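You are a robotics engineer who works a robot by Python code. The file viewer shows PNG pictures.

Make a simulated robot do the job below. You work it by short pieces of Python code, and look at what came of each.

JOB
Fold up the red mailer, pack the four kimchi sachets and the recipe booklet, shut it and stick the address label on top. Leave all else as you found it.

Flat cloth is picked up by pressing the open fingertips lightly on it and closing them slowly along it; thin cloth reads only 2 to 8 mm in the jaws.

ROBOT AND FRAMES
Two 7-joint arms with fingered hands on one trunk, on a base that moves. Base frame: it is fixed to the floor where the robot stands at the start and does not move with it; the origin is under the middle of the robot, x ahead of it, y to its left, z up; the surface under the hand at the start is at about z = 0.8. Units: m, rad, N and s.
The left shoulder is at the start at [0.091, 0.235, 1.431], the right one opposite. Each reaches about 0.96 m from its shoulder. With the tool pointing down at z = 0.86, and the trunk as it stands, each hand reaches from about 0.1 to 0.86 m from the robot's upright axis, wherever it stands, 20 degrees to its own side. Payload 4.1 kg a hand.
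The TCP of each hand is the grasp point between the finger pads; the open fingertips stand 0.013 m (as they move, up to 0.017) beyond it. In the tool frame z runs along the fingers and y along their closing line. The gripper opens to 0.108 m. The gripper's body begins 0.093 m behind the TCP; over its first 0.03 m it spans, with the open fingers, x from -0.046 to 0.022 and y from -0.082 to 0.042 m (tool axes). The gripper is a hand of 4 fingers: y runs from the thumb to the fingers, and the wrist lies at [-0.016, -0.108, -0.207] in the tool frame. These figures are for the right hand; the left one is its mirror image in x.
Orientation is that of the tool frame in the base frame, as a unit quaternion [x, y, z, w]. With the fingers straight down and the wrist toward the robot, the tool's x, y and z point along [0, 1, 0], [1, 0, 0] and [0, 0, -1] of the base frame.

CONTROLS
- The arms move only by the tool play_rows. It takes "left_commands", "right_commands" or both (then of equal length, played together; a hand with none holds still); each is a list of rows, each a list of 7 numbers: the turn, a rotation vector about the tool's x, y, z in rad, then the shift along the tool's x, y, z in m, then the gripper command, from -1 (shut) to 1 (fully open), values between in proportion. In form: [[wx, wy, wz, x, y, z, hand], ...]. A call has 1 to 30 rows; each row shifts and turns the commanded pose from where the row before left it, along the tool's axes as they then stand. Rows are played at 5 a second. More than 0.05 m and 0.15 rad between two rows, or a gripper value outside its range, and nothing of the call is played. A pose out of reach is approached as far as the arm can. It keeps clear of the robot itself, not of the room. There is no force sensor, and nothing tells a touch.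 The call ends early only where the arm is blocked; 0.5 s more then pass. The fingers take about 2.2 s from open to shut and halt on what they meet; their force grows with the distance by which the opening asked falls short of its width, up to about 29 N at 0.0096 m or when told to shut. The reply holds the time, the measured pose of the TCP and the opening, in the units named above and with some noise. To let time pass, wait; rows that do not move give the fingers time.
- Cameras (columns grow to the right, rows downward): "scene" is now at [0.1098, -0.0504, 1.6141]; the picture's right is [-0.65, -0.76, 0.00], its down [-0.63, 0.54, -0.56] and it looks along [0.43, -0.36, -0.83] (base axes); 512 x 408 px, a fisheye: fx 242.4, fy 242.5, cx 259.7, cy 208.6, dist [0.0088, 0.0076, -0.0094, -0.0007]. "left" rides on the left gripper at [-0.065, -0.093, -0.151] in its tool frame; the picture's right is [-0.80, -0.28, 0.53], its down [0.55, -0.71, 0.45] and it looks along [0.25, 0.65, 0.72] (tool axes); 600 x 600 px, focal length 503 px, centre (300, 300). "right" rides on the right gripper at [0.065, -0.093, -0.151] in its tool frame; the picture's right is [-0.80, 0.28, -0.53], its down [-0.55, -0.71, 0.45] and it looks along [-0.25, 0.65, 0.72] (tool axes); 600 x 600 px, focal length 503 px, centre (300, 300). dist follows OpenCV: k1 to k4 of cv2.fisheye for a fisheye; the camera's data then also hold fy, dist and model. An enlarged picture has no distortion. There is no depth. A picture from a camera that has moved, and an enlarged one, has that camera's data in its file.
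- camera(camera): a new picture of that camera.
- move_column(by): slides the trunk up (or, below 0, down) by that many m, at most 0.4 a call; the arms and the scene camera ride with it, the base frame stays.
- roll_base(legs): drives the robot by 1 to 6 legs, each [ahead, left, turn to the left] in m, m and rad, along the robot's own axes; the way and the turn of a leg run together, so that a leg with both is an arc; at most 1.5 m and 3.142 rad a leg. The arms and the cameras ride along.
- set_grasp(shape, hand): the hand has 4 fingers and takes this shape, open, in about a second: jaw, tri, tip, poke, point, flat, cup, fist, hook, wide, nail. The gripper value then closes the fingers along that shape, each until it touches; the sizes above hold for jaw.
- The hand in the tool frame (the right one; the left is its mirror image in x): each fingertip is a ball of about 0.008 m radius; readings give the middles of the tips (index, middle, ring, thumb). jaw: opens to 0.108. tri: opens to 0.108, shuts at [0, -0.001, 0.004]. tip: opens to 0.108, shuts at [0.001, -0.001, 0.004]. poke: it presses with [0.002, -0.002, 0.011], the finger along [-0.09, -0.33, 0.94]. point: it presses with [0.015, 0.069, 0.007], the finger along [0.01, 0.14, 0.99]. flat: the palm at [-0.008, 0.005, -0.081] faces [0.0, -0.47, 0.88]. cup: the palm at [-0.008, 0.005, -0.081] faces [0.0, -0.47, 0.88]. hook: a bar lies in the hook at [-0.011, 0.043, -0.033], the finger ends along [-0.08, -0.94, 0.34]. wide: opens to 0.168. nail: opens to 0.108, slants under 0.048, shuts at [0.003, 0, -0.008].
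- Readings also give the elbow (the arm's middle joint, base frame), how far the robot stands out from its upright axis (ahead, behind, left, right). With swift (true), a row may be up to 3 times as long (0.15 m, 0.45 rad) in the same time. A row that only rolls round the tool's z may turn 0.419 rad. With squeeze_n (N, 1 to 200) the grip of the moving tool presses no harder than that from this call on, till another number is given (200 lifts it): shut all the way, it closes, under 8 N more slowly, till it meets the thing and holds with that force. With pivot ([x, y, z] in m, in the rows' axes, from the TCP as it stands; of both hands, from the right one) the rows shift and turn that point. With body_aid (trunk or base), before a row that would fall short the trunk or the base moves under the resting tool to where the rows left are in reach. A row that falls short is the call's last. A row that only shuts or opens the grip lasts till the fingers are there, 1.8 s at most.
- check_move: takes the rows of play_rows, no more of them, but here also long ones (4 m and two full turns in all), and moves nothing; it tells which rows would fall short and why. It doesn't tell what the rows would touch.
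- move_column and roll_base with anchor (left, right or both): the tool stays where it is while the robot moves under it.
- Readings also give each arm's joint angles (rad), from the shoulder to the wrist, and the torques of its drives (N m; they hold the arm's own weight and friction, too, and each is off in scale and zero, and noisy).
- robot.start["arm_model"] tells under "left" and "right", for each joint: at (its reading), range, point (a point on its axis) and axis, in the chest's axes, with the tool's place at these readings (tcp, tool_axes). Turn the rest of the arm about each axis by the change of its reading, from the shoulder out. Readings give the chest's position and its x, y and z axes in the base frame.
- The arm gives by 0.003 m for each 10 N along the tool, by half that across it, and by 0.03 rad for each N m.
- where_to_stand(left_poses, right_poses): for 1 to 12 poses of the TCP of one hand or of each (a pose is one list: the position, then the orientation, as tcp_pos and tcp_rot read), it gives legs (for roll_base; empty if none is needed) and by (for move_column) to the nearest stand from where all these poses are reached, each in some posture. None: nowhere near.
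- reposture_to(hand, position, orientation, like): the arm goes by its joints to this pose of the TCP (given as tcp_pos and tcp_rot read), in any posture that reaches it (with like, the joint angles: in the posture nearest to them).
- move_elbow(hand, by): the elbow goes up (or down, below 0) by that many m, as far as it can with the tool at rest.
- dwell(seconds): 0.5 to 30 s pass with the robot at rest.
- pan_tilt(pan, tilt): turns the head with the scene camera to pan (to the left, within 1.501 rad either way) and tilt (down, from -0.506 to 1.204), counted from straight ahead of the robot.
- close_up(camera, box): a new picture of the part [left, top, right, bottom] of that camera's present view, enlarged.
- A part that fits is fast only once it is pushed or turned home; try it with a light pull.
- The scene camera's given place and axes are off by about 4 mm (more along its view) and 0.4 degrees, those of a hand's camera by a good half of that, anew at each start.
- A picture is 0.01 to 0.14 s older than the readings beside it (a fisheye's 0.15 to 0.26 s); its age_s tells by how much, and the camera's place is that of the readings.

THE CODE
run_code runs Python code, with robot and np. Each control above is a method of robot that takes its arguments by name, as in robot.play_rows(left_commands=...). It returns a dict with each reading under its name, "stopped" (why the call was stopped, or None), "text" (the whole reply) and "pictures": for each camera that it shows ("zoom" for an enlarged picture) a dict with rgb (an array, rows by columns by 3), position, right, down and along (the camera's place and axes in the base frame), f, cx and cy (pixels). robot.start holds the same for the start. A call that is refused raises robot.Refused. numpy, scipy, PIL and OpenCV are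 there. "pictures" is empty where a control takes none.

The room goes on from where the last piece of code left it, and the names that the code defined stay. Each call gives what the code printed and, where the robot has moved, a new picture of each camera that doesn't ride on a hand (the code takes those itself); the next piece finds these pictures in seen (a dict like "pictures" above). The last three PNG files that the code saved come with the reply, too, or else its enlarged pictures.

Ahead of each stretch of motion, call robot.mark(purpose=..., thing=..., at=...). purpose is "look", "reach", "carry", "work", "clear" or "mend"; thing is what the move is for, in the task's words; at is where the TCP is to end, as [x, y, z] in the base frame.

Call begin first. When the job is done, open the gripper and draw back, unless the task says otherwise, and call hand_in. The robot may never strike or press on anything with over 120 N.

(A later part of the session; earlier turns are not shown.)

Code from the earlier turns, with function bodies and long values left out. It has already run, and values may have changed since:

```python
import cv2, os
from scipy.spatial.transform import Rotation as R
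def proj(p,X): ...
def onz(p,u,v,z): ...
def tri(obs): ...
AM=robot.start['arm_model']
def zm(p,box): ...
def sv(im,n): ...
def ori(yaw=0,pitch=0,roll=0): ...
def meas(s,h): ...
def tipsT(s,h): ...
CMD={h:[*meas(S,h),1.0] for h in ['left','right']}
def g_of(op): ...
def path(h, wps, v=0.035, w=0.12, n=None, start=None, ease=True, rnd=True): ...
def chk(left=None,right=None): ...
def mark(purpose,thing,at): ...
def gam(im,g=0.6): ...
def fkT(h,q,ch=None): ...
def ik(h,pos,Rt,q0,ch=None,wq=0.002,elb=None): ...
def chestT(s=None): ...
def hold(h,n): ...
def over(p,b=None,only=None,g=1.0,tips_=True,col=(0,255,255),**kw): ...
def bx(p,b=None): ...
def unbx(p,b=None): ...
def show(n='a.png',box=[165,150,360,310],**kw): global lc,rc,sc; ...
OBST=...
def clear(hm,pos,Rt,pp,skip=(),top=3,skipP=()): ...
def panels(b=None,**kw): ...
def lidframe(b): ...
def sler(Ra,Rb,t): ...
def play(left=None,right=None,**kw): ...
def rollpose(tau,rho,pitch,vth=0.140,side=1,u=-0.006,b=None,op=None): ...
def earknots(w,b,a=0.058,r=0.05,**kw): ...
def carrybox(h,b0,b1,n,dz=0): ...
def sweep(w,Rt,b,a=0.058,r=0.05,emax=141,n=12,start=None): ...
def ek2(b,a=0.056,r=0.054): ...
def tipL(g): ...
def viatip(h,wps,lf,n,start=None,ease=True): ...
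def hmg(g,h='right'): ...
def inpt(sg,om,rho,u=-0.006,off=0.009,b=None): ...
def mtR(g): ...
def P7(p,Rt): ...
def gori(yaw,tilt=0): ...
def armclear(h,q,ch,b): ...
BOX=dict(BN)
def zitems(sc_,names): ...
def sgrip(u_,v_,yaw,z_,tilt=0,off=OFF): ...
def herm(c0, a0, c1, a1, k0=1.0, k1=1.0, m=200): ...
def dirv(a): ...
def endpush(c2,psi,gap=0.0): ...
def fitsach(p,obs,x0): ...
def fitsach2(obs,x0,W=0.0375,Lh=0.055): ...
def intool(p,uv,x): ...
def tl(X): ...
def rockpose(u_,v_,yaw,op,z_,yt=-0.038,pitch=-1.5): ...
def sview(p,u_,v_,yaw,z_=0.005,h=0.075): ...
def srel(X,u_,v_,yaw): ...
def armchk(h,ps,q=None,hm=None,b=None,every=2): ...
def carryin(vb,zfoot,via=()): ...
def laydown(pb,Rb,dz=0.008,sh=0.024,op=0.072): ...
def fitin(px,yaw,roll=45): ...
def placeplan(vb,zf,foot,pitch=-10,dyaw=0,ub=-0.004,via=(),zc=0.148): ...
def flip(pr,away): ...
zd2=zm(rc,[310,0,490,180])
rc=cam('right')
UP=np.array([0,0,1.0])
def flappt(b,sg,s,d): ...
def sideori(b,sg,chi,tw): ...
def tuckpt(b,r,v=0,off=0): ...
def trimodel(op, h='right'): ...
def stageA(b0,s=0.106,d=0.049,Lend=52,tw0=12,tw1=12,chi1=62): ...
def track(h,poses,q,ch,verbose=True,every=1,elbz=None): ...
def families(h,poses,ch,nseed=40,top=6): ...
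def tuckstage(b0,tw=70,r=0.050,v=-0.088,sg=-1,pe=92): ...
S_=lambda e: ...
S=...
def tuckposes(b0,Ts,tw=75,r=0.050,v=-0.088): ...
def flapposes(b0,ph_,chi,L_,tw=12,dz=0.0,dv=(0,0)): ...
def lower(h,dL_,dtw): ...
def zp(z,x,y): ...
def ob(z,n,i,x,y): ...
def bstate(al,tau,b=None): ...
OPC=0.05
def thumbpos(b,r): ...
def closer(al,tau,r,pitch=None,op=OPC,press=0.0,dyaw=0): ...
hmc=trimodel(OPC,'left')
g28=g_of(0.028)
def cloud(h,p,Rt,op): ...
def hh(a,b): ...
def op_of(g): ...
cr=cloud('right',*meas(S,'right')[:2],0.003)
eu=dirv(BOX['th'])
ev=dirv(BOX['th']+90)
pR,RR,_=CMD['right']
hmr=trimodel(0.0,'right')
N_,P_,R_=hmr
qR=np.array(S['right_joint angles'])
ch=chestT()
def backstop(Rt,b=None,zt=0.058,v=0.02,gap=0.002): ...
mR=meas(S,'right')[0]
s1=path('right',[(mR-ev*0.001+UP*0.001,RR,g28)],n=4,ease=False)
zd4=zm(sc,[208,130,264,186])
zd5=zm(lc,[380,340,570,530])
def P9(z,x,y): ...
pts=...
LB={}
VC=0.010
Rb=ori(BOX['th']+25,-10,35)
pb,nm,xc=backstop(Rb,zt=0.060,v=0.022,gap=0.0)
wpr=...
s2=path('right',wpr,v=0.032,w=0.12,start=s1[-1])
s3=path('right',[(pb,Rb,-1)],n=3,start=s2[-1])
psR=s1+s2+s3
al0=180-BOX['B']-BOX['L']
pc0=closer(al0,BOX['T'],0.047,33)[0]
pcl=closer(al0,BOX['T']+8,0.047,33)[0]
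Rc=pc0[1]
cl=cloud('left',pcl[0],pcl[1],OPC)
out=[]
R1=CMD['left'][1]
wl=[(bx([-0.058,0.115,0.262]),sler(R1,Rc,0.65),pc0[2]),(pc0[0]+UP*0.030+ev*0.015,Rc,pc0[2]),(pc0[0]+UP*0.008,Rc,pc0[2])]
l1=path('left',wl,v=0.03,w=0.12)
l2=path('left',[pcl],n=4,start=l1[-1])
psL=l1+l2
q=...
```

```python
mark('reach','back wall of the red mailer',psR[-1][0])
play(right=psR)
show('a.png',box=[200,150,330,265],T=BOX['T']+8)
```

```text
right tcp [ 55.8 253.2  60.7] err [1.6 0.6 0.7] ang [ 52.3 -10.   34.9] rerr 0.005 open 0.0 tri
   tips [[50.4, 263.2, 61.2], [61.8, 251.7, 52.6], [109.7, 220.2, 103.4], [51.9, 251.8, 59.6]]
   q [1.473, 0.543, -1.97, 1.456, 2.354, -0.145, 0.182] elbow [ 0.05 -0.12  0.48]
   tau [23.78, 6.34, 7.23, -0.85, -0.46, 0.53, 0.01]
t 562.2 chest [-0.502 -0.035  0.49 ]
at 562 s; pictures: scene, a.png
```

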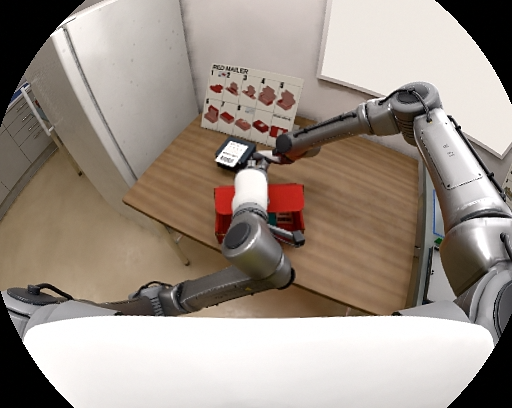

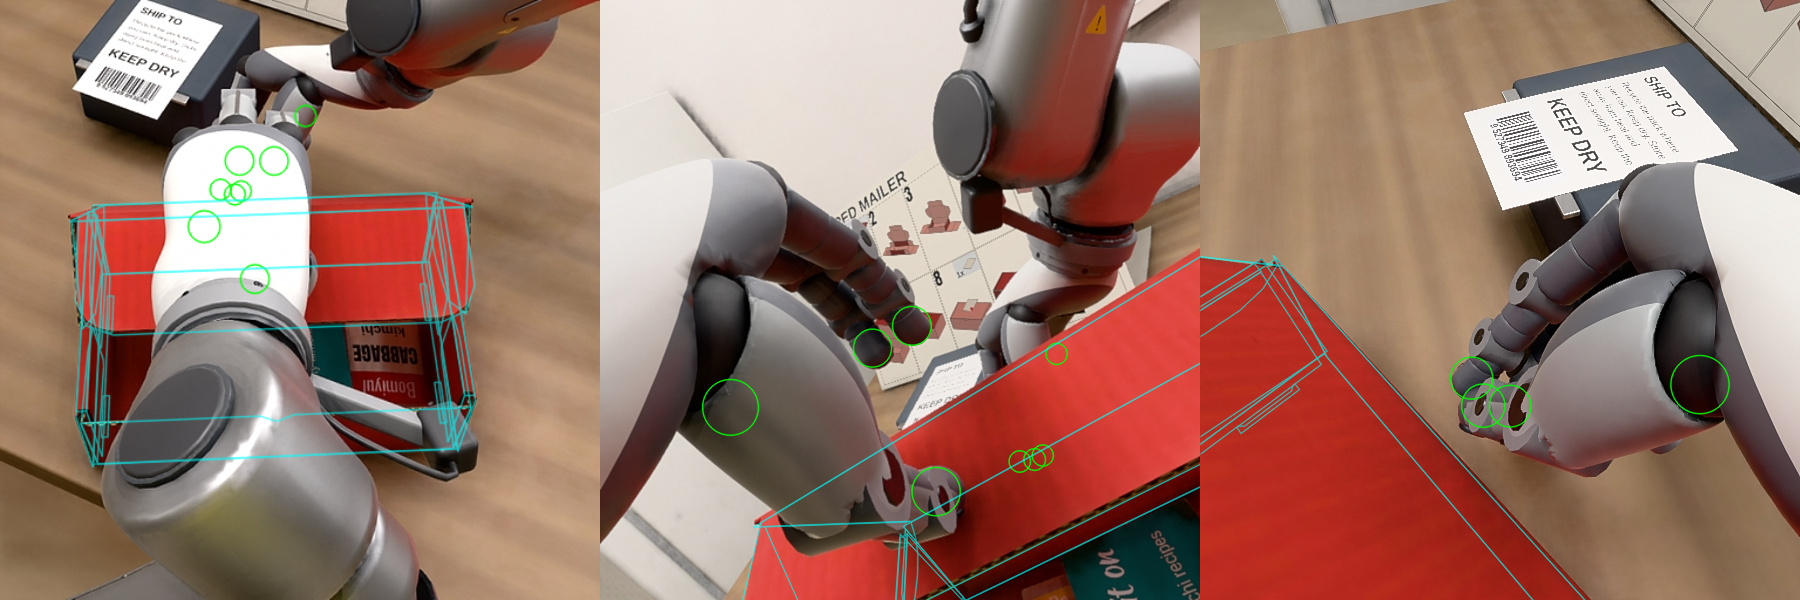

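```python
print(unbx(rc['position']),unbx(tipsT(S,'right')))
p_,R_t=meas(S,'right')[:2]; X=p_+P_@R_t.T
im=rc['rgb'].copy()
for n_,x_,r_ in zip(N_,X,R_):
    if n_[0] in 't':
        uv=proj(rc,x_[None])[0]; dist=(x_-rc['position'])@rc['along']; cv2.circle(im,tuple(np.round(uv).astype(int)),int(503*r_/dist),(0,255,0),1)
zr=zm(rc,[200,330,440,570])
sv(np.hstack([cv2.resize(im,(900,900)),cv2.resize(over(zr,only=['B','L'],tips_=False),(900,900))]),'a.png')
```

```text
[ 0.07071198 -0.04540561  0.23292482] [[ 0.11316266  0.03312164  0.06124615]
 [ 0.11791267  0.01764418  0.05260696]
 [ 0.14587602 -0.03242311  0.10336528]
 [ 0.10918383  0.02230772  0.05964676]]
at 562 s; pictures: a.png
```

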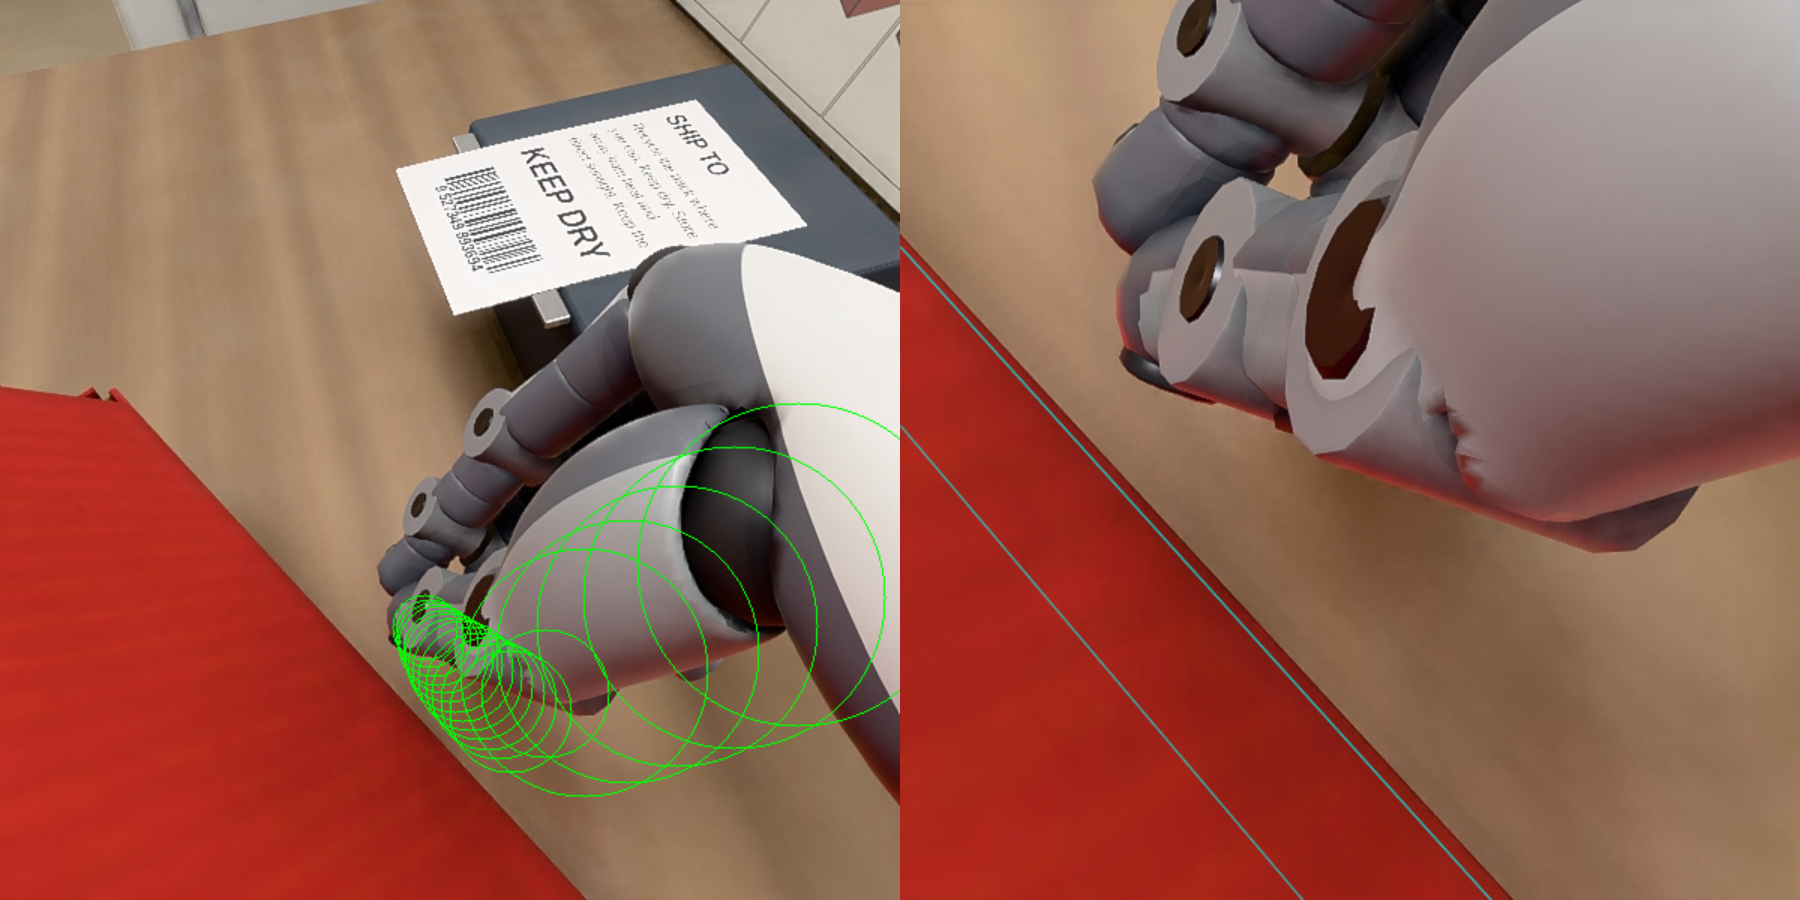

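```python
wl=[closer(al,tau,r/1000,pt)[0] for al,tau,r,pt in [(47.5,64,48,33),(46,73,49,33),(43.5,84,50,33),(39,96,51,34),(34,104,51,38)]]
psL=hold('left',2) if False else []
psL=[CMD['left']]*2+path('left',wl,v=0.011,w=0.06)
psR=path('right',[(CMD['right'][0]-eu*0.009,None,None)],n=4)
print(len(psL),[unbx(w_[0]).round(3) for w_ in wl])
r=chk(psL,psR)
if 'every row' in r['text']:
    mark('work','tuck and lid of the red mailer',psL[-1][0])
    play(left=psL,right=psR)
    show('a.png',box=[200,150,330,265],b=bstate(34,104))
```

```text
11 [array([-0.043,  0.008,  0.213]), array([-0.045,  0.008,  0.201]), array([-0.046,  0.008,  0.185]), array([-0.047,  0.008,  0.163]), array([-0.047,  0.008,  0.147])]
every row is in reach
left fingertips at the last pose, as now bent (base frame): [[0.542, -0.312, 0.965], [0.537, -0.293, 0.966], [0.464, -0.292, 0.992], [0.488, -0.311, 0.926]]
right fingertips at the last pose, as now bent (base frame): [[0.652, -0.25, 0.863], [0.66, -0.264, 0.853], [0.699, -0.306, 0.904], [0.649, -0.261, 0.861]]
left tcp [-80.2 165.9 146.7] err [-0.4 -0.7 -0.2] ang [27.6 37.8 -0.2] rerr 0.005 open 0.0495 tri
   tips [[-50.0, 169.9, 162.8], [-59.4, 186.8, 164.4], [-130.6, 170.7, 189.0], [-102.8, 157.1, 123.8]]
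   q [0.18, 0.246, -1.199, 2.037, -1.002, -1.463, 1.246] elbow [-0.49  0.3   0.12]
   tau [8.16, -2.75, 4.11, 5.8, -1.37, 0.63, 0.06]
right tcp [ 47.  249.3  60.5] err [0.8 0.8 0.5] ang [ 52.2 -10.1  35. ] rerr 0.004 open 0.0 tri
   tips [[42.3, 259.9, 61.5], [53.0, 248.1, 51.6], [101.0, 216.4, 103.1], [43.2, 249.3, 59.5]]
   q [1.491, 0.545, -2.002, 1.494, 2.361, -0.106, 0.192] elbow [ 0.05 -0.11  0.49]
   tau [23.81, 6.9, 6.3, 0.38, -0.33, 0.19, 0.01]
t 565.6 chest [-0.503 -0.035  0.49 ]
at 566 s; pictures: scene, a.png
```

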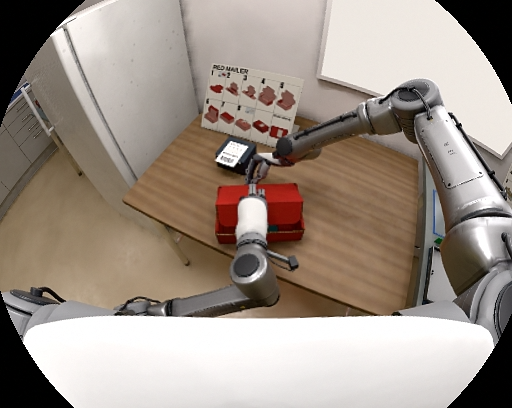

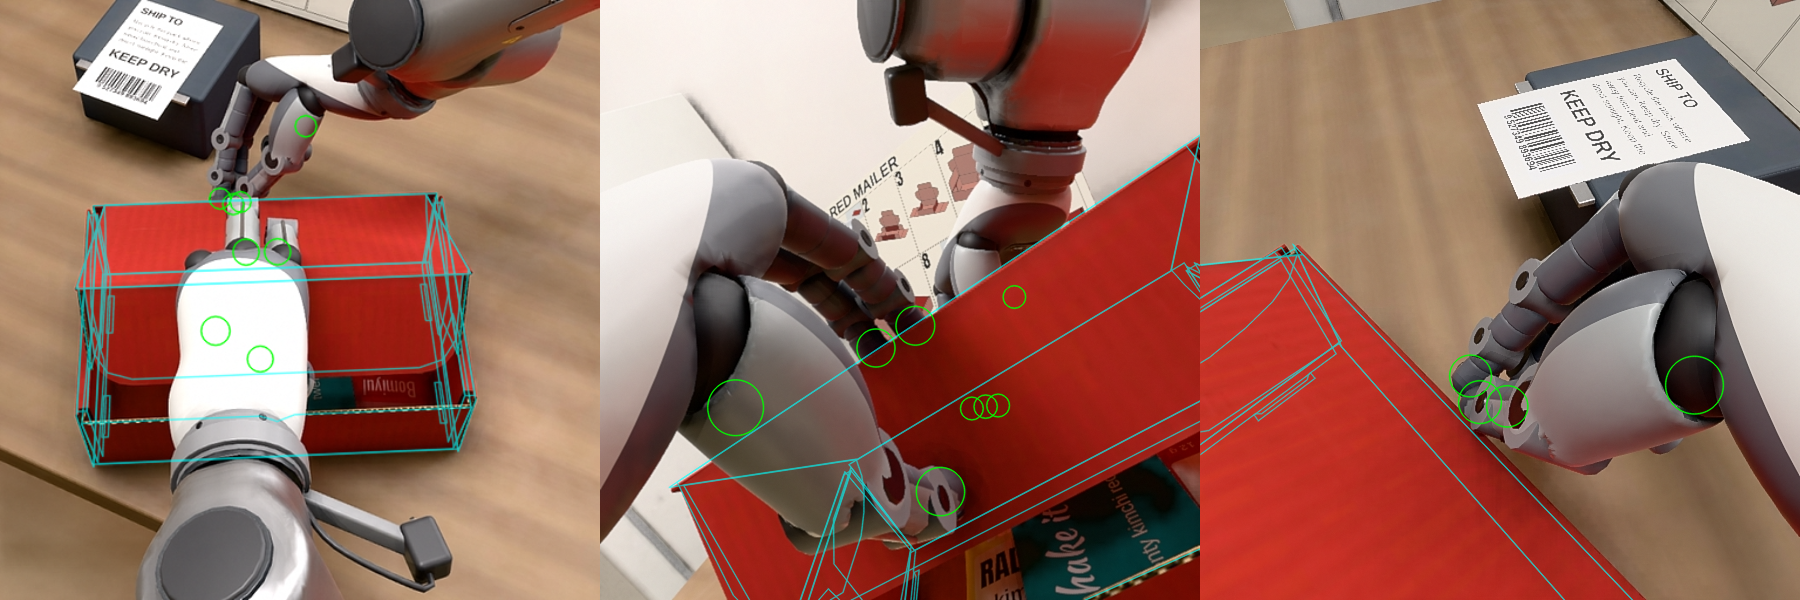

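```python
fl=np.array([0,OPC/2+0.008,0.004])
def presser(al,s_,pt,op=OPC):
    b=bstate(al,90); o_,er_,ev_,n_=lidframe(b); Rt=ori(b['th'],pt,0)
    return (o_+er_*s_+ev_*VC+n_*0.0095-Rt@np.array([0,op/2+0.008,0.004]),Rt,g_of(op))
wl=[]
for al,tau,r in [(28,102,50),(24,101,46),(20.5,98,41)]:
    ps,pt,pc,s_,b_=closer(al,tau,r/1000,None); wl.append(ps); print(al,'pitch %.0f s %.3f'%(pt,s_),unbx(tuckpt(b_,0.072)).round(3))
for al,s_,pt in [(17,0.124,24),(13,0.126,16),(9,0.128,10)]:
    wl.append(presser(al,s_,pt))
for w_,al in zip(wl,[28,24,20.5,17,13,9]):
    print(al,unbx(w_[0]).round(3),'thumb',unbx(w_[0]+w_[1]@np.array([0.002,-0.033,0.002])).round(3),clear(hmc,w_[0],w_[1],panels(bstate(al,86)),skipP=('L',),top=2))
psL=path('left',wl,v=0.009,w=0.07); print(len(psL))
r=chk(psL)
if 'every row' in r['text']:
    mark('work','tuck and lid of the red mailer',psL[-1][0])
    play(left=psL)
    show('a.png',box=[200,150,330,265],b=bstate(9,86))
```

```text
28 pitch 40 s 0.132 [-0.074  0.     0.086]
24 pitch 37 s 0.126 [-0.075 -0.     0.075]
20.5 pitch 32 s 0.122 [-0.078  0.     0.066]
28 [-0.053  0.008  0.133] thumb [-0.077  0.01   0.11 ] [(-8.3, 't2', 'T'), (23.8, 't2', 'F')]
24 [-0.053  0.008  0.124] thumb [-0.079  0.01   0.103] [(-9.1, 't2', 'T'), (16.4, 't2', 'F')]
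20.5 [-0.054  0.008  0.118] thumb [-0.081  0.01   0.098] [(-8.2, 't2', 'T'), (11.6, 't2', 'F')]
17 [-0.06   0.01   0.116] thumb [-0.09   0.012  0.101] [(3.8, 't2', 'T'), (12.5, 't2', 'F')]
13 [-0.066  0.01   0.113] thumb [-0.097  0.012  0.102] [(14.2, 't2', 'T'), (15.2, 't2', 'F')]
9 [-0.071  0.01   0.108] thumb [-0.103  0.012  0.1  ] [(16.7, 't2', 'F'), (21.3, 't2', 'T')]
12
every row is in reach
left fingertips at the last pose, as now bent (base frame): [[0.522, -0.314, 0.91], [0.518, -0.295, 0.912], [0.465, -0.289, 0.968], [0.456, -0.316, 0.901]]
left tcp [-101.5  158.1  108.1] err [0.6 0.6 0.2] ang [27.4 10.4  0. ] rerr 0.007 open 0.0512 tri
   tips [[-67.8, 165.4, 109.7], [-74.4, 182.3, 109.9], [-130.1, 174.2, 165.3], [-131.1, 146.0, 98.9]]
   q [0.175, 0.127, -1.052, 2.131, -0.546, -1.709, 0.988] elbow [-0.48  0.26  0.12]
   tau [7.45, -4.54, 2.14, 5.75, -0.77, 0.06, -0.13]
t 568.6 chest [-0.5   -0.033  0.492]
at 569 s; pictures: scene, a.png
```

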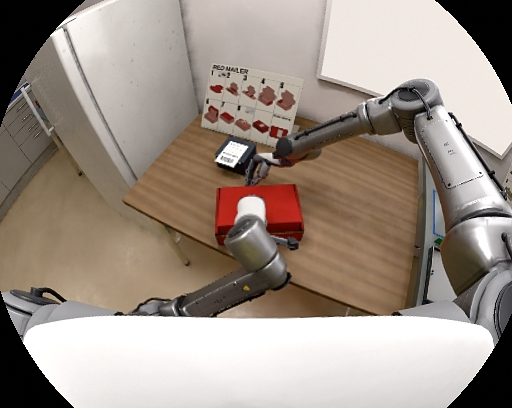

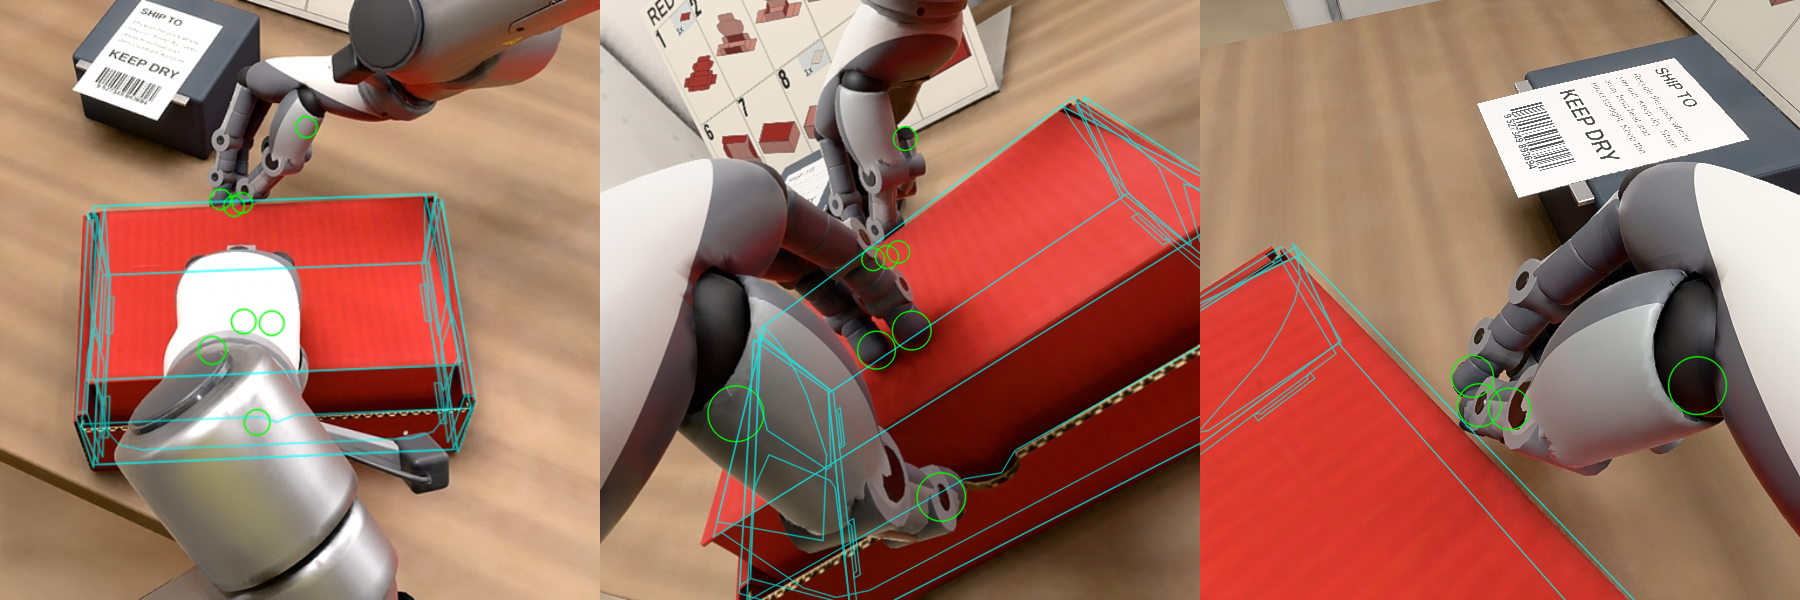

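```python
BOX.update(u=BOX['u']-0.003,v=BOX['v']+0.001)
psL=path('left',[presser(6,0.128,6),presser(3,0.128,2)],n=6)
print(clear(hmc,psL[-1][0],psL[-1][1],panels(bstate(3,86)),skipP=('L',),top=2))
r=chk(psL)
if 'every row' in r['text']:
    mark('work','lid of the red mailer',psL[-1][0])
    play(left=psL)
    show('a.png',box=[200,150,330,265],b=bstate(3,86))
```

```text
[(15.6, 't2', 'F'), (24.4, 'i2', 'T')]
every row is in reach
left fingertips at the last pose, as now bent (base frame): [[0.518, -0.312, 0.898], [0.515, -0.293, 0.898], [0.468, -0.286, 0.961], [0.451, -0.315, 0.897]]
left tcp [-106.8  156.9  100.7] err [ 0.3 -0.6  1.4] ang [27.5  2.1  0.2] rerr 0.003 open 0.0492 tri
   tips [[-73.3, 164.2, 97.5], [-83.9, 180.0, 97.5], [-127.9, 176.7, 160.0], [-137.3, 144.2, 96.2]]
   q [0.183, 0.082, -0.979, 2.131, -0.419, -1.801, 0.927] elbow [-0.46  0.25  0.12]
   tau [9.43, -5.83, 2.29, 5.9, -1.03, 0.44, -0.08]
t 570.3 chest [-0.501 -0.033  0.492]
at 571 s; pictures: scene, a.png
```

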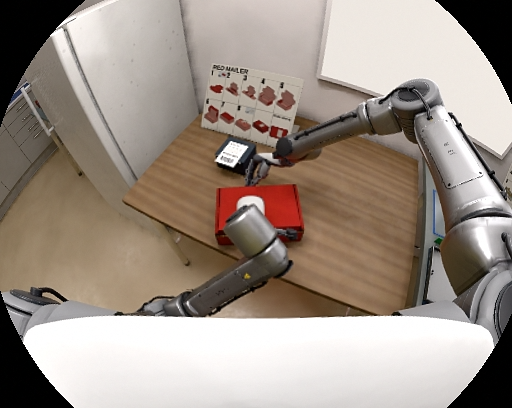

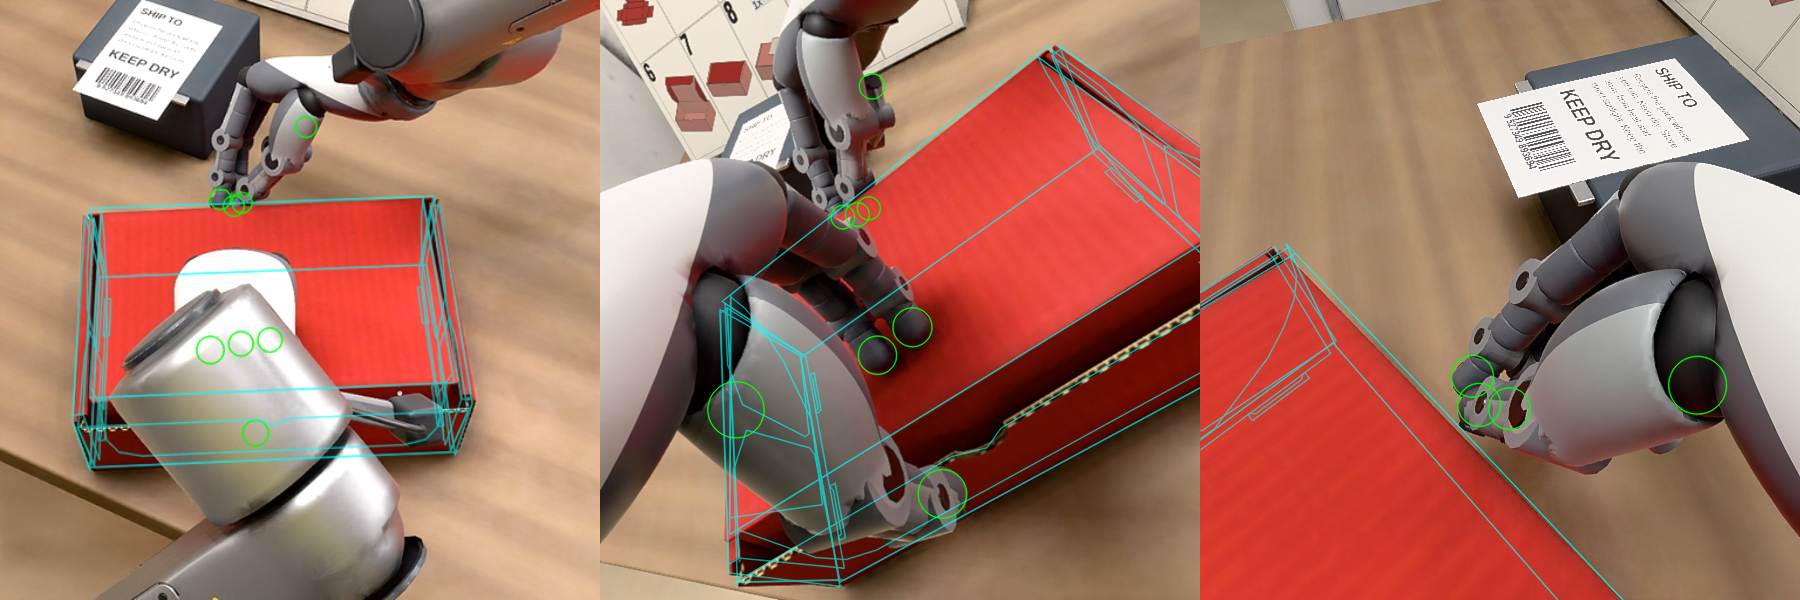

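```python
psL=path('left',[presser(0,0.128,-1),presser(-2.8,0.128,-3)],n=6)+[presser(-2.8,0.128,-3)]*2
print(clear(hmc,psL[-1][0],psL[-1][1],panels(bstate(-1,86)),skipP=('L',),top=2))
r=chk(psL)
if 'every row' in r['text']:
    mark('work','lid of the red mailer',psL[-1][0])
    play(left=psL)
    show('a.png',box=[200,150,330,265],b=bstate(-1.5,86))
```

```text
[(12.0, 't2', 'F'), (23.2, 'm2', 'T')]
every row is in reach
left fingertips at the last pose, as now bent (base frame): [[0.517, -0.312, 0.885], [0.512, -0.294, 0.885], [0.473, -0.285, 0.951], [0.45, -0.315, 0.89]]
left tcp [-106.7  158.3   90.2] err [1.  1.1 1. ] ang [27.5 -2.8  0.2] rerr 0.005 open 0.0497 tri
   tips [[-73.5, 165.5, 84.2], [-82.7, 180.3, 85.2], [-123.4, 180.5, 150.1], [-137.4, 145.5, 88.5]]
   q [0.194, 0.068, -0.937, 2.11, -0.337, -1.834, 0.915] elbow [-0.46  0.25  0.12]
   tau [9.31, -5.45, 2.17, 6.27, -1.07, 0.36, -0.15]
t 575.6 chest [-0.502 -0.033  0.492]
at 576 s; pictures: scene, a.png
```

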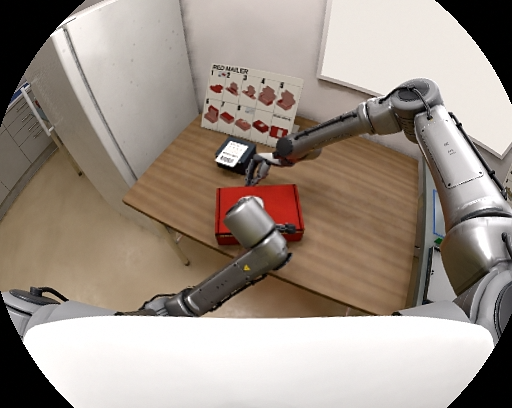

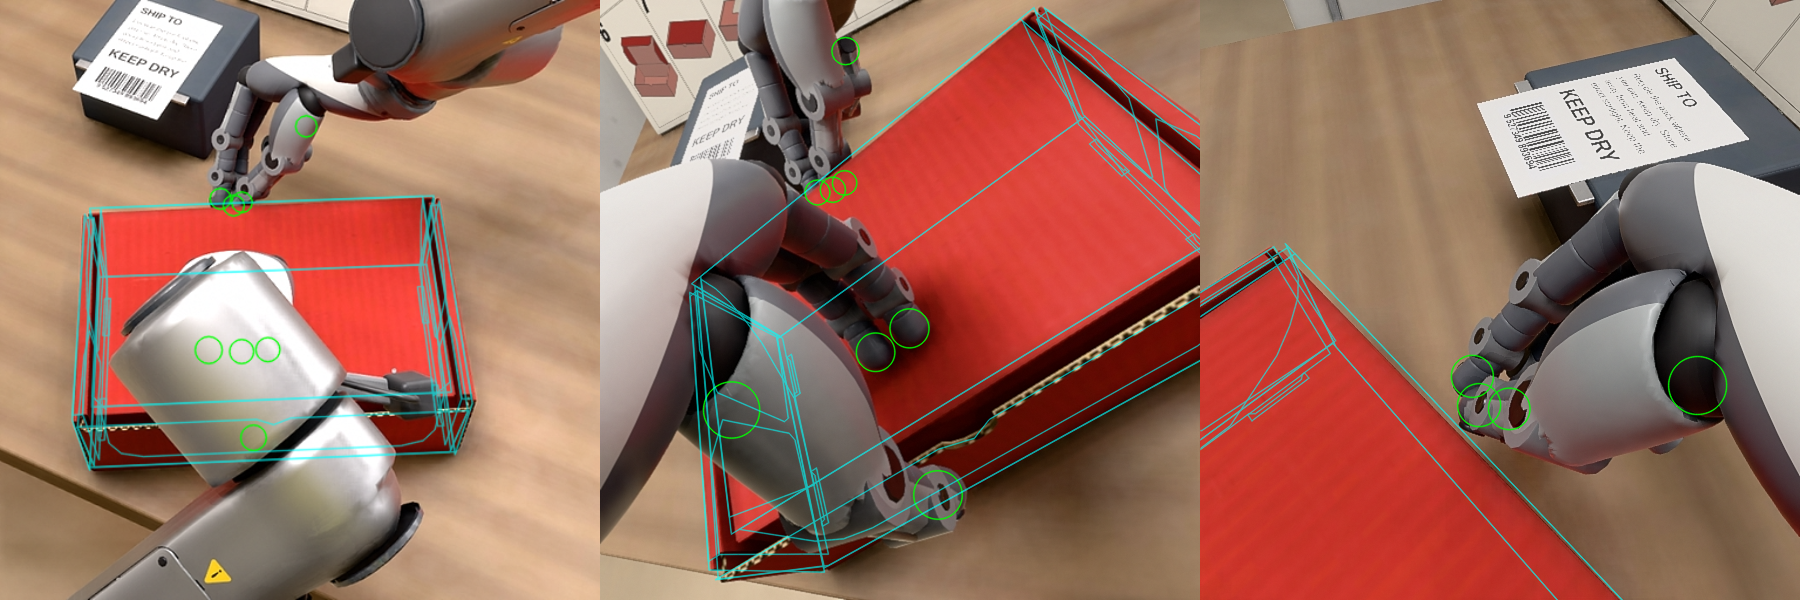

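```python
zd6=zm(rc,[260,30,560,330])
sv(cv2.resize(gam(zd6['rgb'],0.85),(900,900),interpolation=cv2.INTER_CUBIC),'a.png')
p_,R_t=meas(S,'right')[:2]; print((tipsT(S,'right')-p_)@R_t)
p_,R_t=meas(S,'left')[:2]; print((tipsT(S,'left')-p_)@R_t)
print(np.array(AM['left']['range']).T)
```

```text
[[ 0.0089  0.0063  0.0039]
 [-0.0097  0.0024  0.0032]
 [-0.0271 -0.0055 -0.0711]
 [ 0.0025 -0.0032  0.0031]]
[[-0.009   0.033   0.0044]
 [ 0.0084  0.0317  0.0035]
 [ 0.0275 -0.0074 -0.0595]
 [ 0.0028 -0.033   0.0033]]
[[-1.15192 -0.40143 -2.56563  0.03491 -2.86234 -2.00713 -3.00197]
 [ 2.96706  2.56563  2.56563  2.51327  2.86234  2.00713  3.00197]]
at 579 s; pictures: a.png
```

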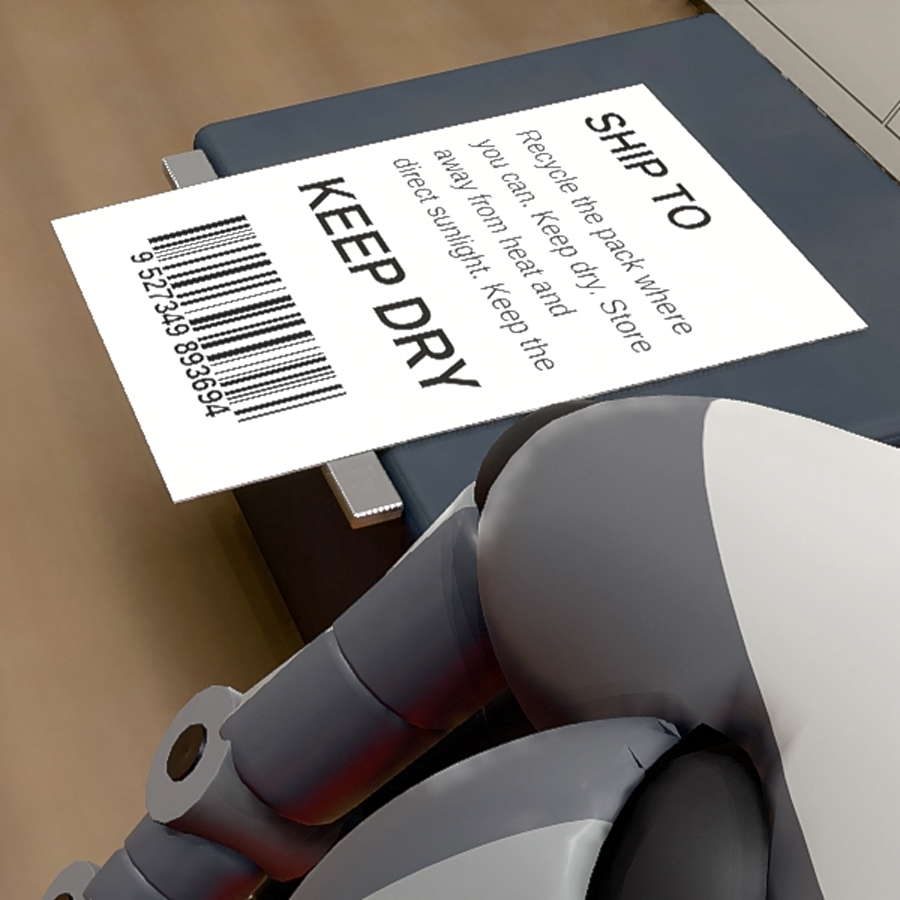

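```python
add={'lab_fl':P9(zd6,50,221),'lab_fr':P9(zd6,174,501),'lab_bl':P9(zd6,643,85),'lab_br':P9(zd6,868,326),'lip_fr':P9(zd6,352,516)}
for k_,o_ in add.items():
    X,res=tri(pts[k_]+[o_]); LB[k_]=X; print(k_,(X*1000).round(1),np.round(res,4),' on z=.073',(onz(*o_,0.073)*1000).round(1))
def upori(psi,dl):
    d_=np.radians(dl); z=dirv(psi)*np.cos(d_)-UP*np.sin(d_); y=-UP*np.cos(d_)-dirv(psi)*np.sin(d_); return np.c_[np.cross(y,z),y,z]
bshut=bstate(-1,86); pps=panels(bshut); ch=chestT(); qL=np.array(S['left_joint angles'])
for psi in (0,-10,-15,-20,-25):
  for dl in (0,5):
    Rt=upori(psi,dl); pg=np.array([0.094,0.378,0.073])-Rt@np.array([0,0,0.0035])
    q0=qL.copy(); q0[6]=-1.9; q0[3]=1.5; q,e,el=ik('left',pg,Rt,q0,ch)
    O_=dict(OBST); OBST.pop('label')
    print(psi,dl,q.round(2),'e%.3f'%e,el.round(2),clear(trimodel(0.03,'left'),pg,Rt,pps,top=4)); OBST.update(O_)
```

```text
lab_fl [ 83.5 410.8  72.9] [0.001  0.0018 0.0006 0.0009]  on z=.073 [ 84.3 411.8  73. ]
lab_fr [ 83.1 333.1  74.1] [0.0003 0.0008 0.0009]  on z=.073 [ 84.4 334.6  73. ]
lab_bl [198.1 410.6  73.1] [0.0008 0.0017 0.0008 0.0015]  on z=.073 [200.3 411.9  73. ]
lab_br [198.1 333.9  73.2] [0.0006 0.0019 0.0007 0.0014]  on z=.073 [200.1 334.9  73. ]
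lip_fr [107.5 322.   73. ] [0.0008 0.0013 0.0007 0.0008]  on z=.073 [108.3 322.5  73. ]
0 0 [ 0.46  0.57 -0.94  1.64  0.09 -0.69 -2.33] e0.000 [-0.44  0.45  0.2 ] [(-5.2, 'palm', 'B'), (-5.2, 'palm', 'eBL'), (-4.9, 'palm', 'sL'), (-2.3, 'palm', 'aL')]
0 5 [ 0.47  0.55 -0.88  1.67  0.22 -0.83 -2.46] e0.000 [-0.43  0.45  0.2 ] [(-4.9, 'palm', 'B'), (-4.5, 'palm', 'eBL'), (-3.1, 'palm', 'sL'), (-0.0, 'palm', 'aL')]
-10 0 [ 0.56  0.7  -1.07  1.63  0.25 -0.51 -2.4 ] e0.000 [-0.44  0.49  0.24] [(11.9, 'i2', 'disp'), (12.1, 'palm', 'sL'), (12.7, 'palm', 'B'), (12.7, 'palm', 'eBL')]
-10 5 [ 0.53  0.65 -0.94  1.67  0.43 -0.69 -2.63] e0.000 [-0.43  0.48  0.23] [(11.9, 'palm', 'sL'), (12.1, 'palm', 'B'), (12.1, 'palm', 'eBL'), (13.9, 'i2', 'disp')]
-15 0 [ 0.65  0.78 -1.22  1.6   0.28 -0.38 -2.35] e0.000 [-0.42  0.52  0.28] [(11.2, 'i2', 'disp'), (14.4, 'm0', 'table'), (20.1, 'palm', 'sL'), (21.1, 'palm', 'B')]
-15 5 [ 0.56  0.69 -0.97  1.67  0.56 -0.63 -2.75] e0.000 [-0.43  0.49  0.25] [(13.1, 'i2', 'disp'), (18.2, 'm0', 'table'), (19.9, 'palm', 'sL'), (20.6, 'palm', 'B')]
-20 0 [ 0.78  0.83 -1.41  1.54  0.19 -0.21 -2.17] e0.000 [-0.41  0.53  0.32] [(10.5, 'i2', 'disp'), (14.4, 'm0', 'table'), (28.4, 'palm', 'sL'), (29.7, 'palm', 'B')]
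-20 5 [ 0.54  0.68 -0.89  1.66  0.74 -0.65 -3.  ] e0.000 [-0.43  0.49  0.24] [(12.3, 'i2', 'disp'), (18.2, 'm0', 'table'), (28.5, 'palm', 'sL'), (29.5, 'palm', 'B')]
-25 0 [ 0.86  0.85 -1.53  1.46  0.04 -0.04 -1.98] e0.000 [-0.39  0.54  0.34] [(9.7, 'i2', 'disp'), (14.4, 'm0', 'table'), (37.2, 'palm', 'sL'), (38.6, 'palm', 'B')]
-25 5 [ 0.68  0.79 -1.11  1.63  0.88 -0.49 -3.  ] e0.000 [-0.42  0.52  0.29] [(11.6, 'i2', 'disp'), (18.2, 'm0', 'table'), (37.5, 'palm', 'sL'), (38.6, 'palm', 'B')]
at 579 s; pictures: none, as the robot has not moved
```

```python
eu=dirv(BOX['th']); ev=dirv(BOX['th']+90)
PSI=-12; Rlab=upori(PSI,2); LP=np.array([0.0945,0.376,0.0735]); pg=LP-Rlab@np.array([0,0,0.0035])
ppre=pg-dirv(PSI)*0.05+UP*0.012
q0=qL.copy(); q0[6]=-1.9; q0[3]=1.5; q1,e,el=ik('left',ppre,Rlab,q0,ch); print(q1.round(2),e)
NN=34; tt=np.arange(1,NN+1)/NN
from scipy.interpolate import PchipInterpolator as PC
p0=CMD['left'][0]
kp=[(0,p0),(0.07,p0+UP*0.015),(0.16,p0+UP*0.055+ev*0.01),(0.32,np.array([-0.095,0.25,0.20])),(0.52,np.array([-0.05,0.36,0.20])),(0.72,np.array([0.0,0.40,0.16])),(0.9,ppre+np.array([-0.012,0.004,0.02])),(1,ppre)]
fp=PC([k[0] for k in kp],np.array([k[1] for k in kp]))
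fs=PC([0,0.07,0.16,0.5,0.82,0.93,1],[0,0.005,0.06,0.52,0.93,0.995,1])
R_0=fkT('left',qL,ch)[1]; dR0=R.from_matrix(R_0.T@CMD['left'][1]).as_rotvec()
psL=[]
for t_ in tt:
    s_=float(fs(t_)); Rt=fkT('left',qL+(q1-qL)*s_,ch)[1]@R.from_rotvec(dR0*(1-s_)).as_matrix()
    psL.append((fp(t_),Rt,g_of(0.05+(0.032-0.05)*s_)))
psL[-1]=(ppre,Rlab,g_of(0.032))
Rw=ori(BOX['th']+35,5,12); pw=bx([0.065,-0.135,0.155]); pR0,RR0,_=CMD['right']
psR=path('right',[(pR0+eu*0.012+UP*0.012-ev*0.01,RR0,-1),(pR0+eu*0.014+UP*0.06-ev*0.05,sler(RR0,Rw,0.3),-1),(pw,Rw,-1)],v=0.022,w=0.08)
q=qL.copy(); prev=CMD['left']
for i,(p,Rt,g) in enumerate(psL):
    q,e,el=ik('left',p,Rt,q,ch); pr=psR[min(i,len(psR)-1)]
    print(i,(p*1000).round(0),'w%.2f'%R.from_matrix(prev[1].T@Rt).magnitude(),q.round(2),'e%.3f'%e,clear(trimodel(op_of(g),'left'),p,Rt,pps,top=2),hh(cloud('left',p,Rt,op_of(g)),cloud('right',pr[0],pr[1],0))[0]); prev=(p,Rt,g)
print([clear(hmr,p,Rt,pps,top=1)[0] for p,Rt,g in psR])
r=chk(psL,psR)
```

```text
[ 0.5   0.83 -1.06  1.8   0.31 -0.55 -2.45] 7.561736559984263e-05
0 [-108.  157.   94.] w0.00 [ 0.21  0.06 -0.93  2.1  -0.33 -1.85  0.91] e0.000 [(1.3, 'i2', 'L'), (14.6, 't2', 'F')] 99
1 [-108.  157.  101.] w0.01 [ 0.22  0.05 -0.93  2.11 -0.32 -1.87  0.9 ] e0.000 [(8.4, 'i2', 'L'), (19.5, 't2', 'F')] 110
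2 [-108.  158.  111.] w0.03 [ 0.24  0.05 -0.93  2.13 -0.32 -1.89  0.87] e0.000 [(17.9, 'i2', 'L'), (27.2, 't2', 'F')] 112
3 [-110.  160.  124.] w0.07 [ 0.27  0.06 -0.94  2.17 -0.29 -1.93  0.81] e0.000 [(31.5, 'i2', 'L'), (39.4, 't2', 'F')] 113
4 [-112.  164.  139.] w0.09 [ 0.3   0.08 -0.95  2.2  -0.26 -1.97  0.75] e0.000 [(45.7, 'i2', 'L'), (52.5, 't2', 'F')] 115
5 [-112.  170.  151.] w0.10 [ 0.34  0.1  -0.95  2.23 -0.23 -1.99  0.67] e0.000 [(57.8, 'i2', 'L'), (63.7, 't2', 'F')] 109
6 [-110.  181.  165.] w0.12 [ 0.37  0.11 -0.93  2.26 -0.19 -2.01  0.56] e0.000 [(70.7, 'i2', 'L'), (76.1, 't2', 'F')] 107
7 [-107.  198.  178.] w0.14 [ 0.38  0.11 -0.87  2.28 -0.18 -2.01  0.37] e0.000 [(83.2, 'i2', 'L'), (90.0, 't2', 'F')] 112
8 [-103.  216.  190.] w0.15 [ 0.42  0.16 -0.86  2.31 -0.09 -2.    0.26] e0.000 [(93.6, 'i2', 'L'), (103.9, 't2', 'T')] 126
9 [-99. 235. 197.] w0.16 [ 0.46  0.23 -0.84  2.34 -0.01 -1.98  0.15] e0.000 [(99.9, 'i2', 'L'), (113.7, 't2', 'aL')] 145
10 [-94. 252. 200.] w0.17 [ 0.48  0.31 -0.85  2.36  0.06 -1.93  0.04] e0.000 [(100.7, 'i2', 'L'), (114.1, 'i2', 'dL')] 155
11 [-89. 269. 200.] w0.17 [ 0.5   0.39 -0.85  2.37  0.12 -1.86 -0.08] e0.000 [(98.7, 'i2', 'L'), (107.2, 'i2', 'dL')] 161
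12 [-84. 287. 200.] w0.18 [ 0.51  0.47 -0.86  2.38  0.18 -1.78 -0.21] e0.000 [(96.6, 'i2', 'L'), (100.7, 'i2', 'dL')] 167
13 [-77. 306. 200.] w0.17 [ 0.52  0.56 -0.87  2.38  0.23 -1.68 -0.34] e0.000 [(94.5, 'i2', 'L'), (95.6, 'i2', 'dL')] 175
14 [-70. 324. 200.] w0.17 [ 0.54  0.64 -0.88  2.37  0.28 -1.59 -0.47] e0.000 [(92.4, 'i2', 'L'), (92.4, 'i2', 'dL')] 185
15 [-62. 340. 200.] w0.16 [ 0.55  0.72 -0.89  2.36  0.32 -1.49 -0.6 ] e0.000 [(91.1, 'i2', 'aL'), (91.1, 'i2', 'sL')] 194
16 [-55. 353. 200.] w0.15 [ 0.56  0.78 -0.91  2.35  0.34 -1.4  -0.73] e0.000 [(90.2, 'i2', 'aL'), (90.2, 'i2', 'sL')] 203
17 [-48. 363. 200.] w0.14 [ 0.57  0.84 -0.94  2.33  0.36 -1.32 -0.85] e0.000 [(89.8, 'i2', 'aL'), (89.8, 'i2', 'sL')] 210
18 [-40. 371. 198.] w0.15 [ 0.59  0.89 -0.97  2.31  0.37 -1.23 -0.98] e0.000 [(87.9, 'i2', 'B'), (87.9, 'i2', 'aL')] 217
19 [-33. 379. 193.] w0.15 [ 0.6   0.93 -1.    2.28  0.37 -1.14 -1.11] e0.000 [(84.6, 'i2', 'B'), (84.8, 'i2', 'sL')] 223
20 [-25. 387. 187.] w0.15 [ 0.61  0.97 -1.04  2.25  0.37 -1.04 -1.24] e0.000 [(76.7, 'm1', 'B'), (77.3, 'm1', 'aL')] 231
21 [-17. 393. 179.] w0.15 [ 0.63  1.   -1.09  2.21  0.36 -0.95 -1.36] e0.000 [(66.2, 'm0', 'aL'), (66.2, 'm0', 'sL')] 239
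22 [-10. 397. 171.] w0.14 [ 0.64  1.02 -1.13  2.17  0.34 -0.87 -1.48] e0.000 [(56.3, 'm0', 'aL'), (56.3, 'm0', 'sL')] 245
23 [ -3. 400. 164.] w0.13 [ 0.66  1.03 -1.17  2.12  0.32 -0.79 -1.59] e0.000 [(48.3, 'm0', 'aL'), (48.3, 'm0', 'sL')] 251
24 [  3. 400. 156.] w0.12 [ 0.67  1.04 -1.21  2.08  0.29 -0.72 -1.68] e0.000 [(42.0, 'm0', 'sL'), (42.3, 'm0', 'aL')] 256
25 [  9. 399. 147.] w0.11 [ 0.68  1.03 -1.25  2.04  0.25 -0.66 -1.76] e0.000 [(37.0, 'm0', 'sL'), (37.8, 'm0', 'aL')] 259
26 [ 14. 398. 138.] w0.10 [ 0.69  1.02 -1.28  1.99  0.22 -0.61 -1.83] e0.000 [(34.3, 'm0', 'sL'), (35.6, 'm0', 'aL')] 262
27 [ 19. 396. 128.] w0.08 [ 0.69  1.01 -1.3   1.95  0.18 -0.57 -1.88] e0.000 [(28.3, 'r0', 'sL'), (29.1, 'r0', 'B')] 265
28 [ 23. 394. 119.] w0.07 [ 0.69  1.   -1.32  1.9   0.15 -0.53 -1.93] e0.000 [(22.2, 'r0', 'sL'), (23.1, 'r0', 'B')] 267
29 [ 28. 392. 110.] w0.07 [ 0.69  0.98 -1.33  1.86  0.12 -0.49 -1.97] e0.000 [(20.4, 'r0', 'sL'), (21.2, 'r0', 'B')] 270
30 [ 32. 391. 103.] w0.05 [ 0.69  0.96 -1.34  1.83  0.09 -0.47 -2.  ] e0.000 [(21.4, 'r0', 'sL'), (22.2, 'r0', 'B')] 270
31 [ 36. 389.  97.] w0.02 [ 0.68  0.95 -1.34  1.8   0.08 -0.45 -2.01] e0.000 [(21.4, 'r0', 'sL'), (22.7, 'r0', 'B')] 270
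32 [ 39. 388.  91.] w0.01 [ 0.68  0.93 -1.34  1.78  0.07 -0.44 -2.02] e0.000 [(21.2, 'r0', 'sL'), (22.5, 'r0', 'B')] 269
33 [ 42. 387.  86.] w0.00 [ 0.68  0.92 -1.34  1.75  0.07 -0.43 -2.02] e0.000 [(20.5, 'r0', 'sL'), (22.3, 'r0', 'B')] 269
[(-2.9, 't1', 'B'), (7.7, 't1', 'B'), (14.6, 't2', 'B'), (23.7, 't2', 'B'), (36.3, 't2', 'B'), (37.7, 't2', 'B'), (41.1, 'm2', 'B'), (43.7, 'm2', 'B'), (48.3, 'm2', 'B'), (54.4, 'm2', 'B'), (60.0, 'm2', 'B'), (62.3, 'm2', 'aR')]
every row is in reach
left fingertips at the last pose, as now bent (base frame): [[0.692, -0.119, 0.856], [0.683, -0.135, 0.856], [0.619, -0.123, 0.897], [0.687, -0.13, 0.921]]
right fingertips at the last pose, as now bent (base frame): [[0.648, -0.408, 0.955], [0.659, -0.424, 0.952], [0.673, -0.456, 1.02], [0.647, -0.421, 0.954]]
at 581 s; pictures: scene
```

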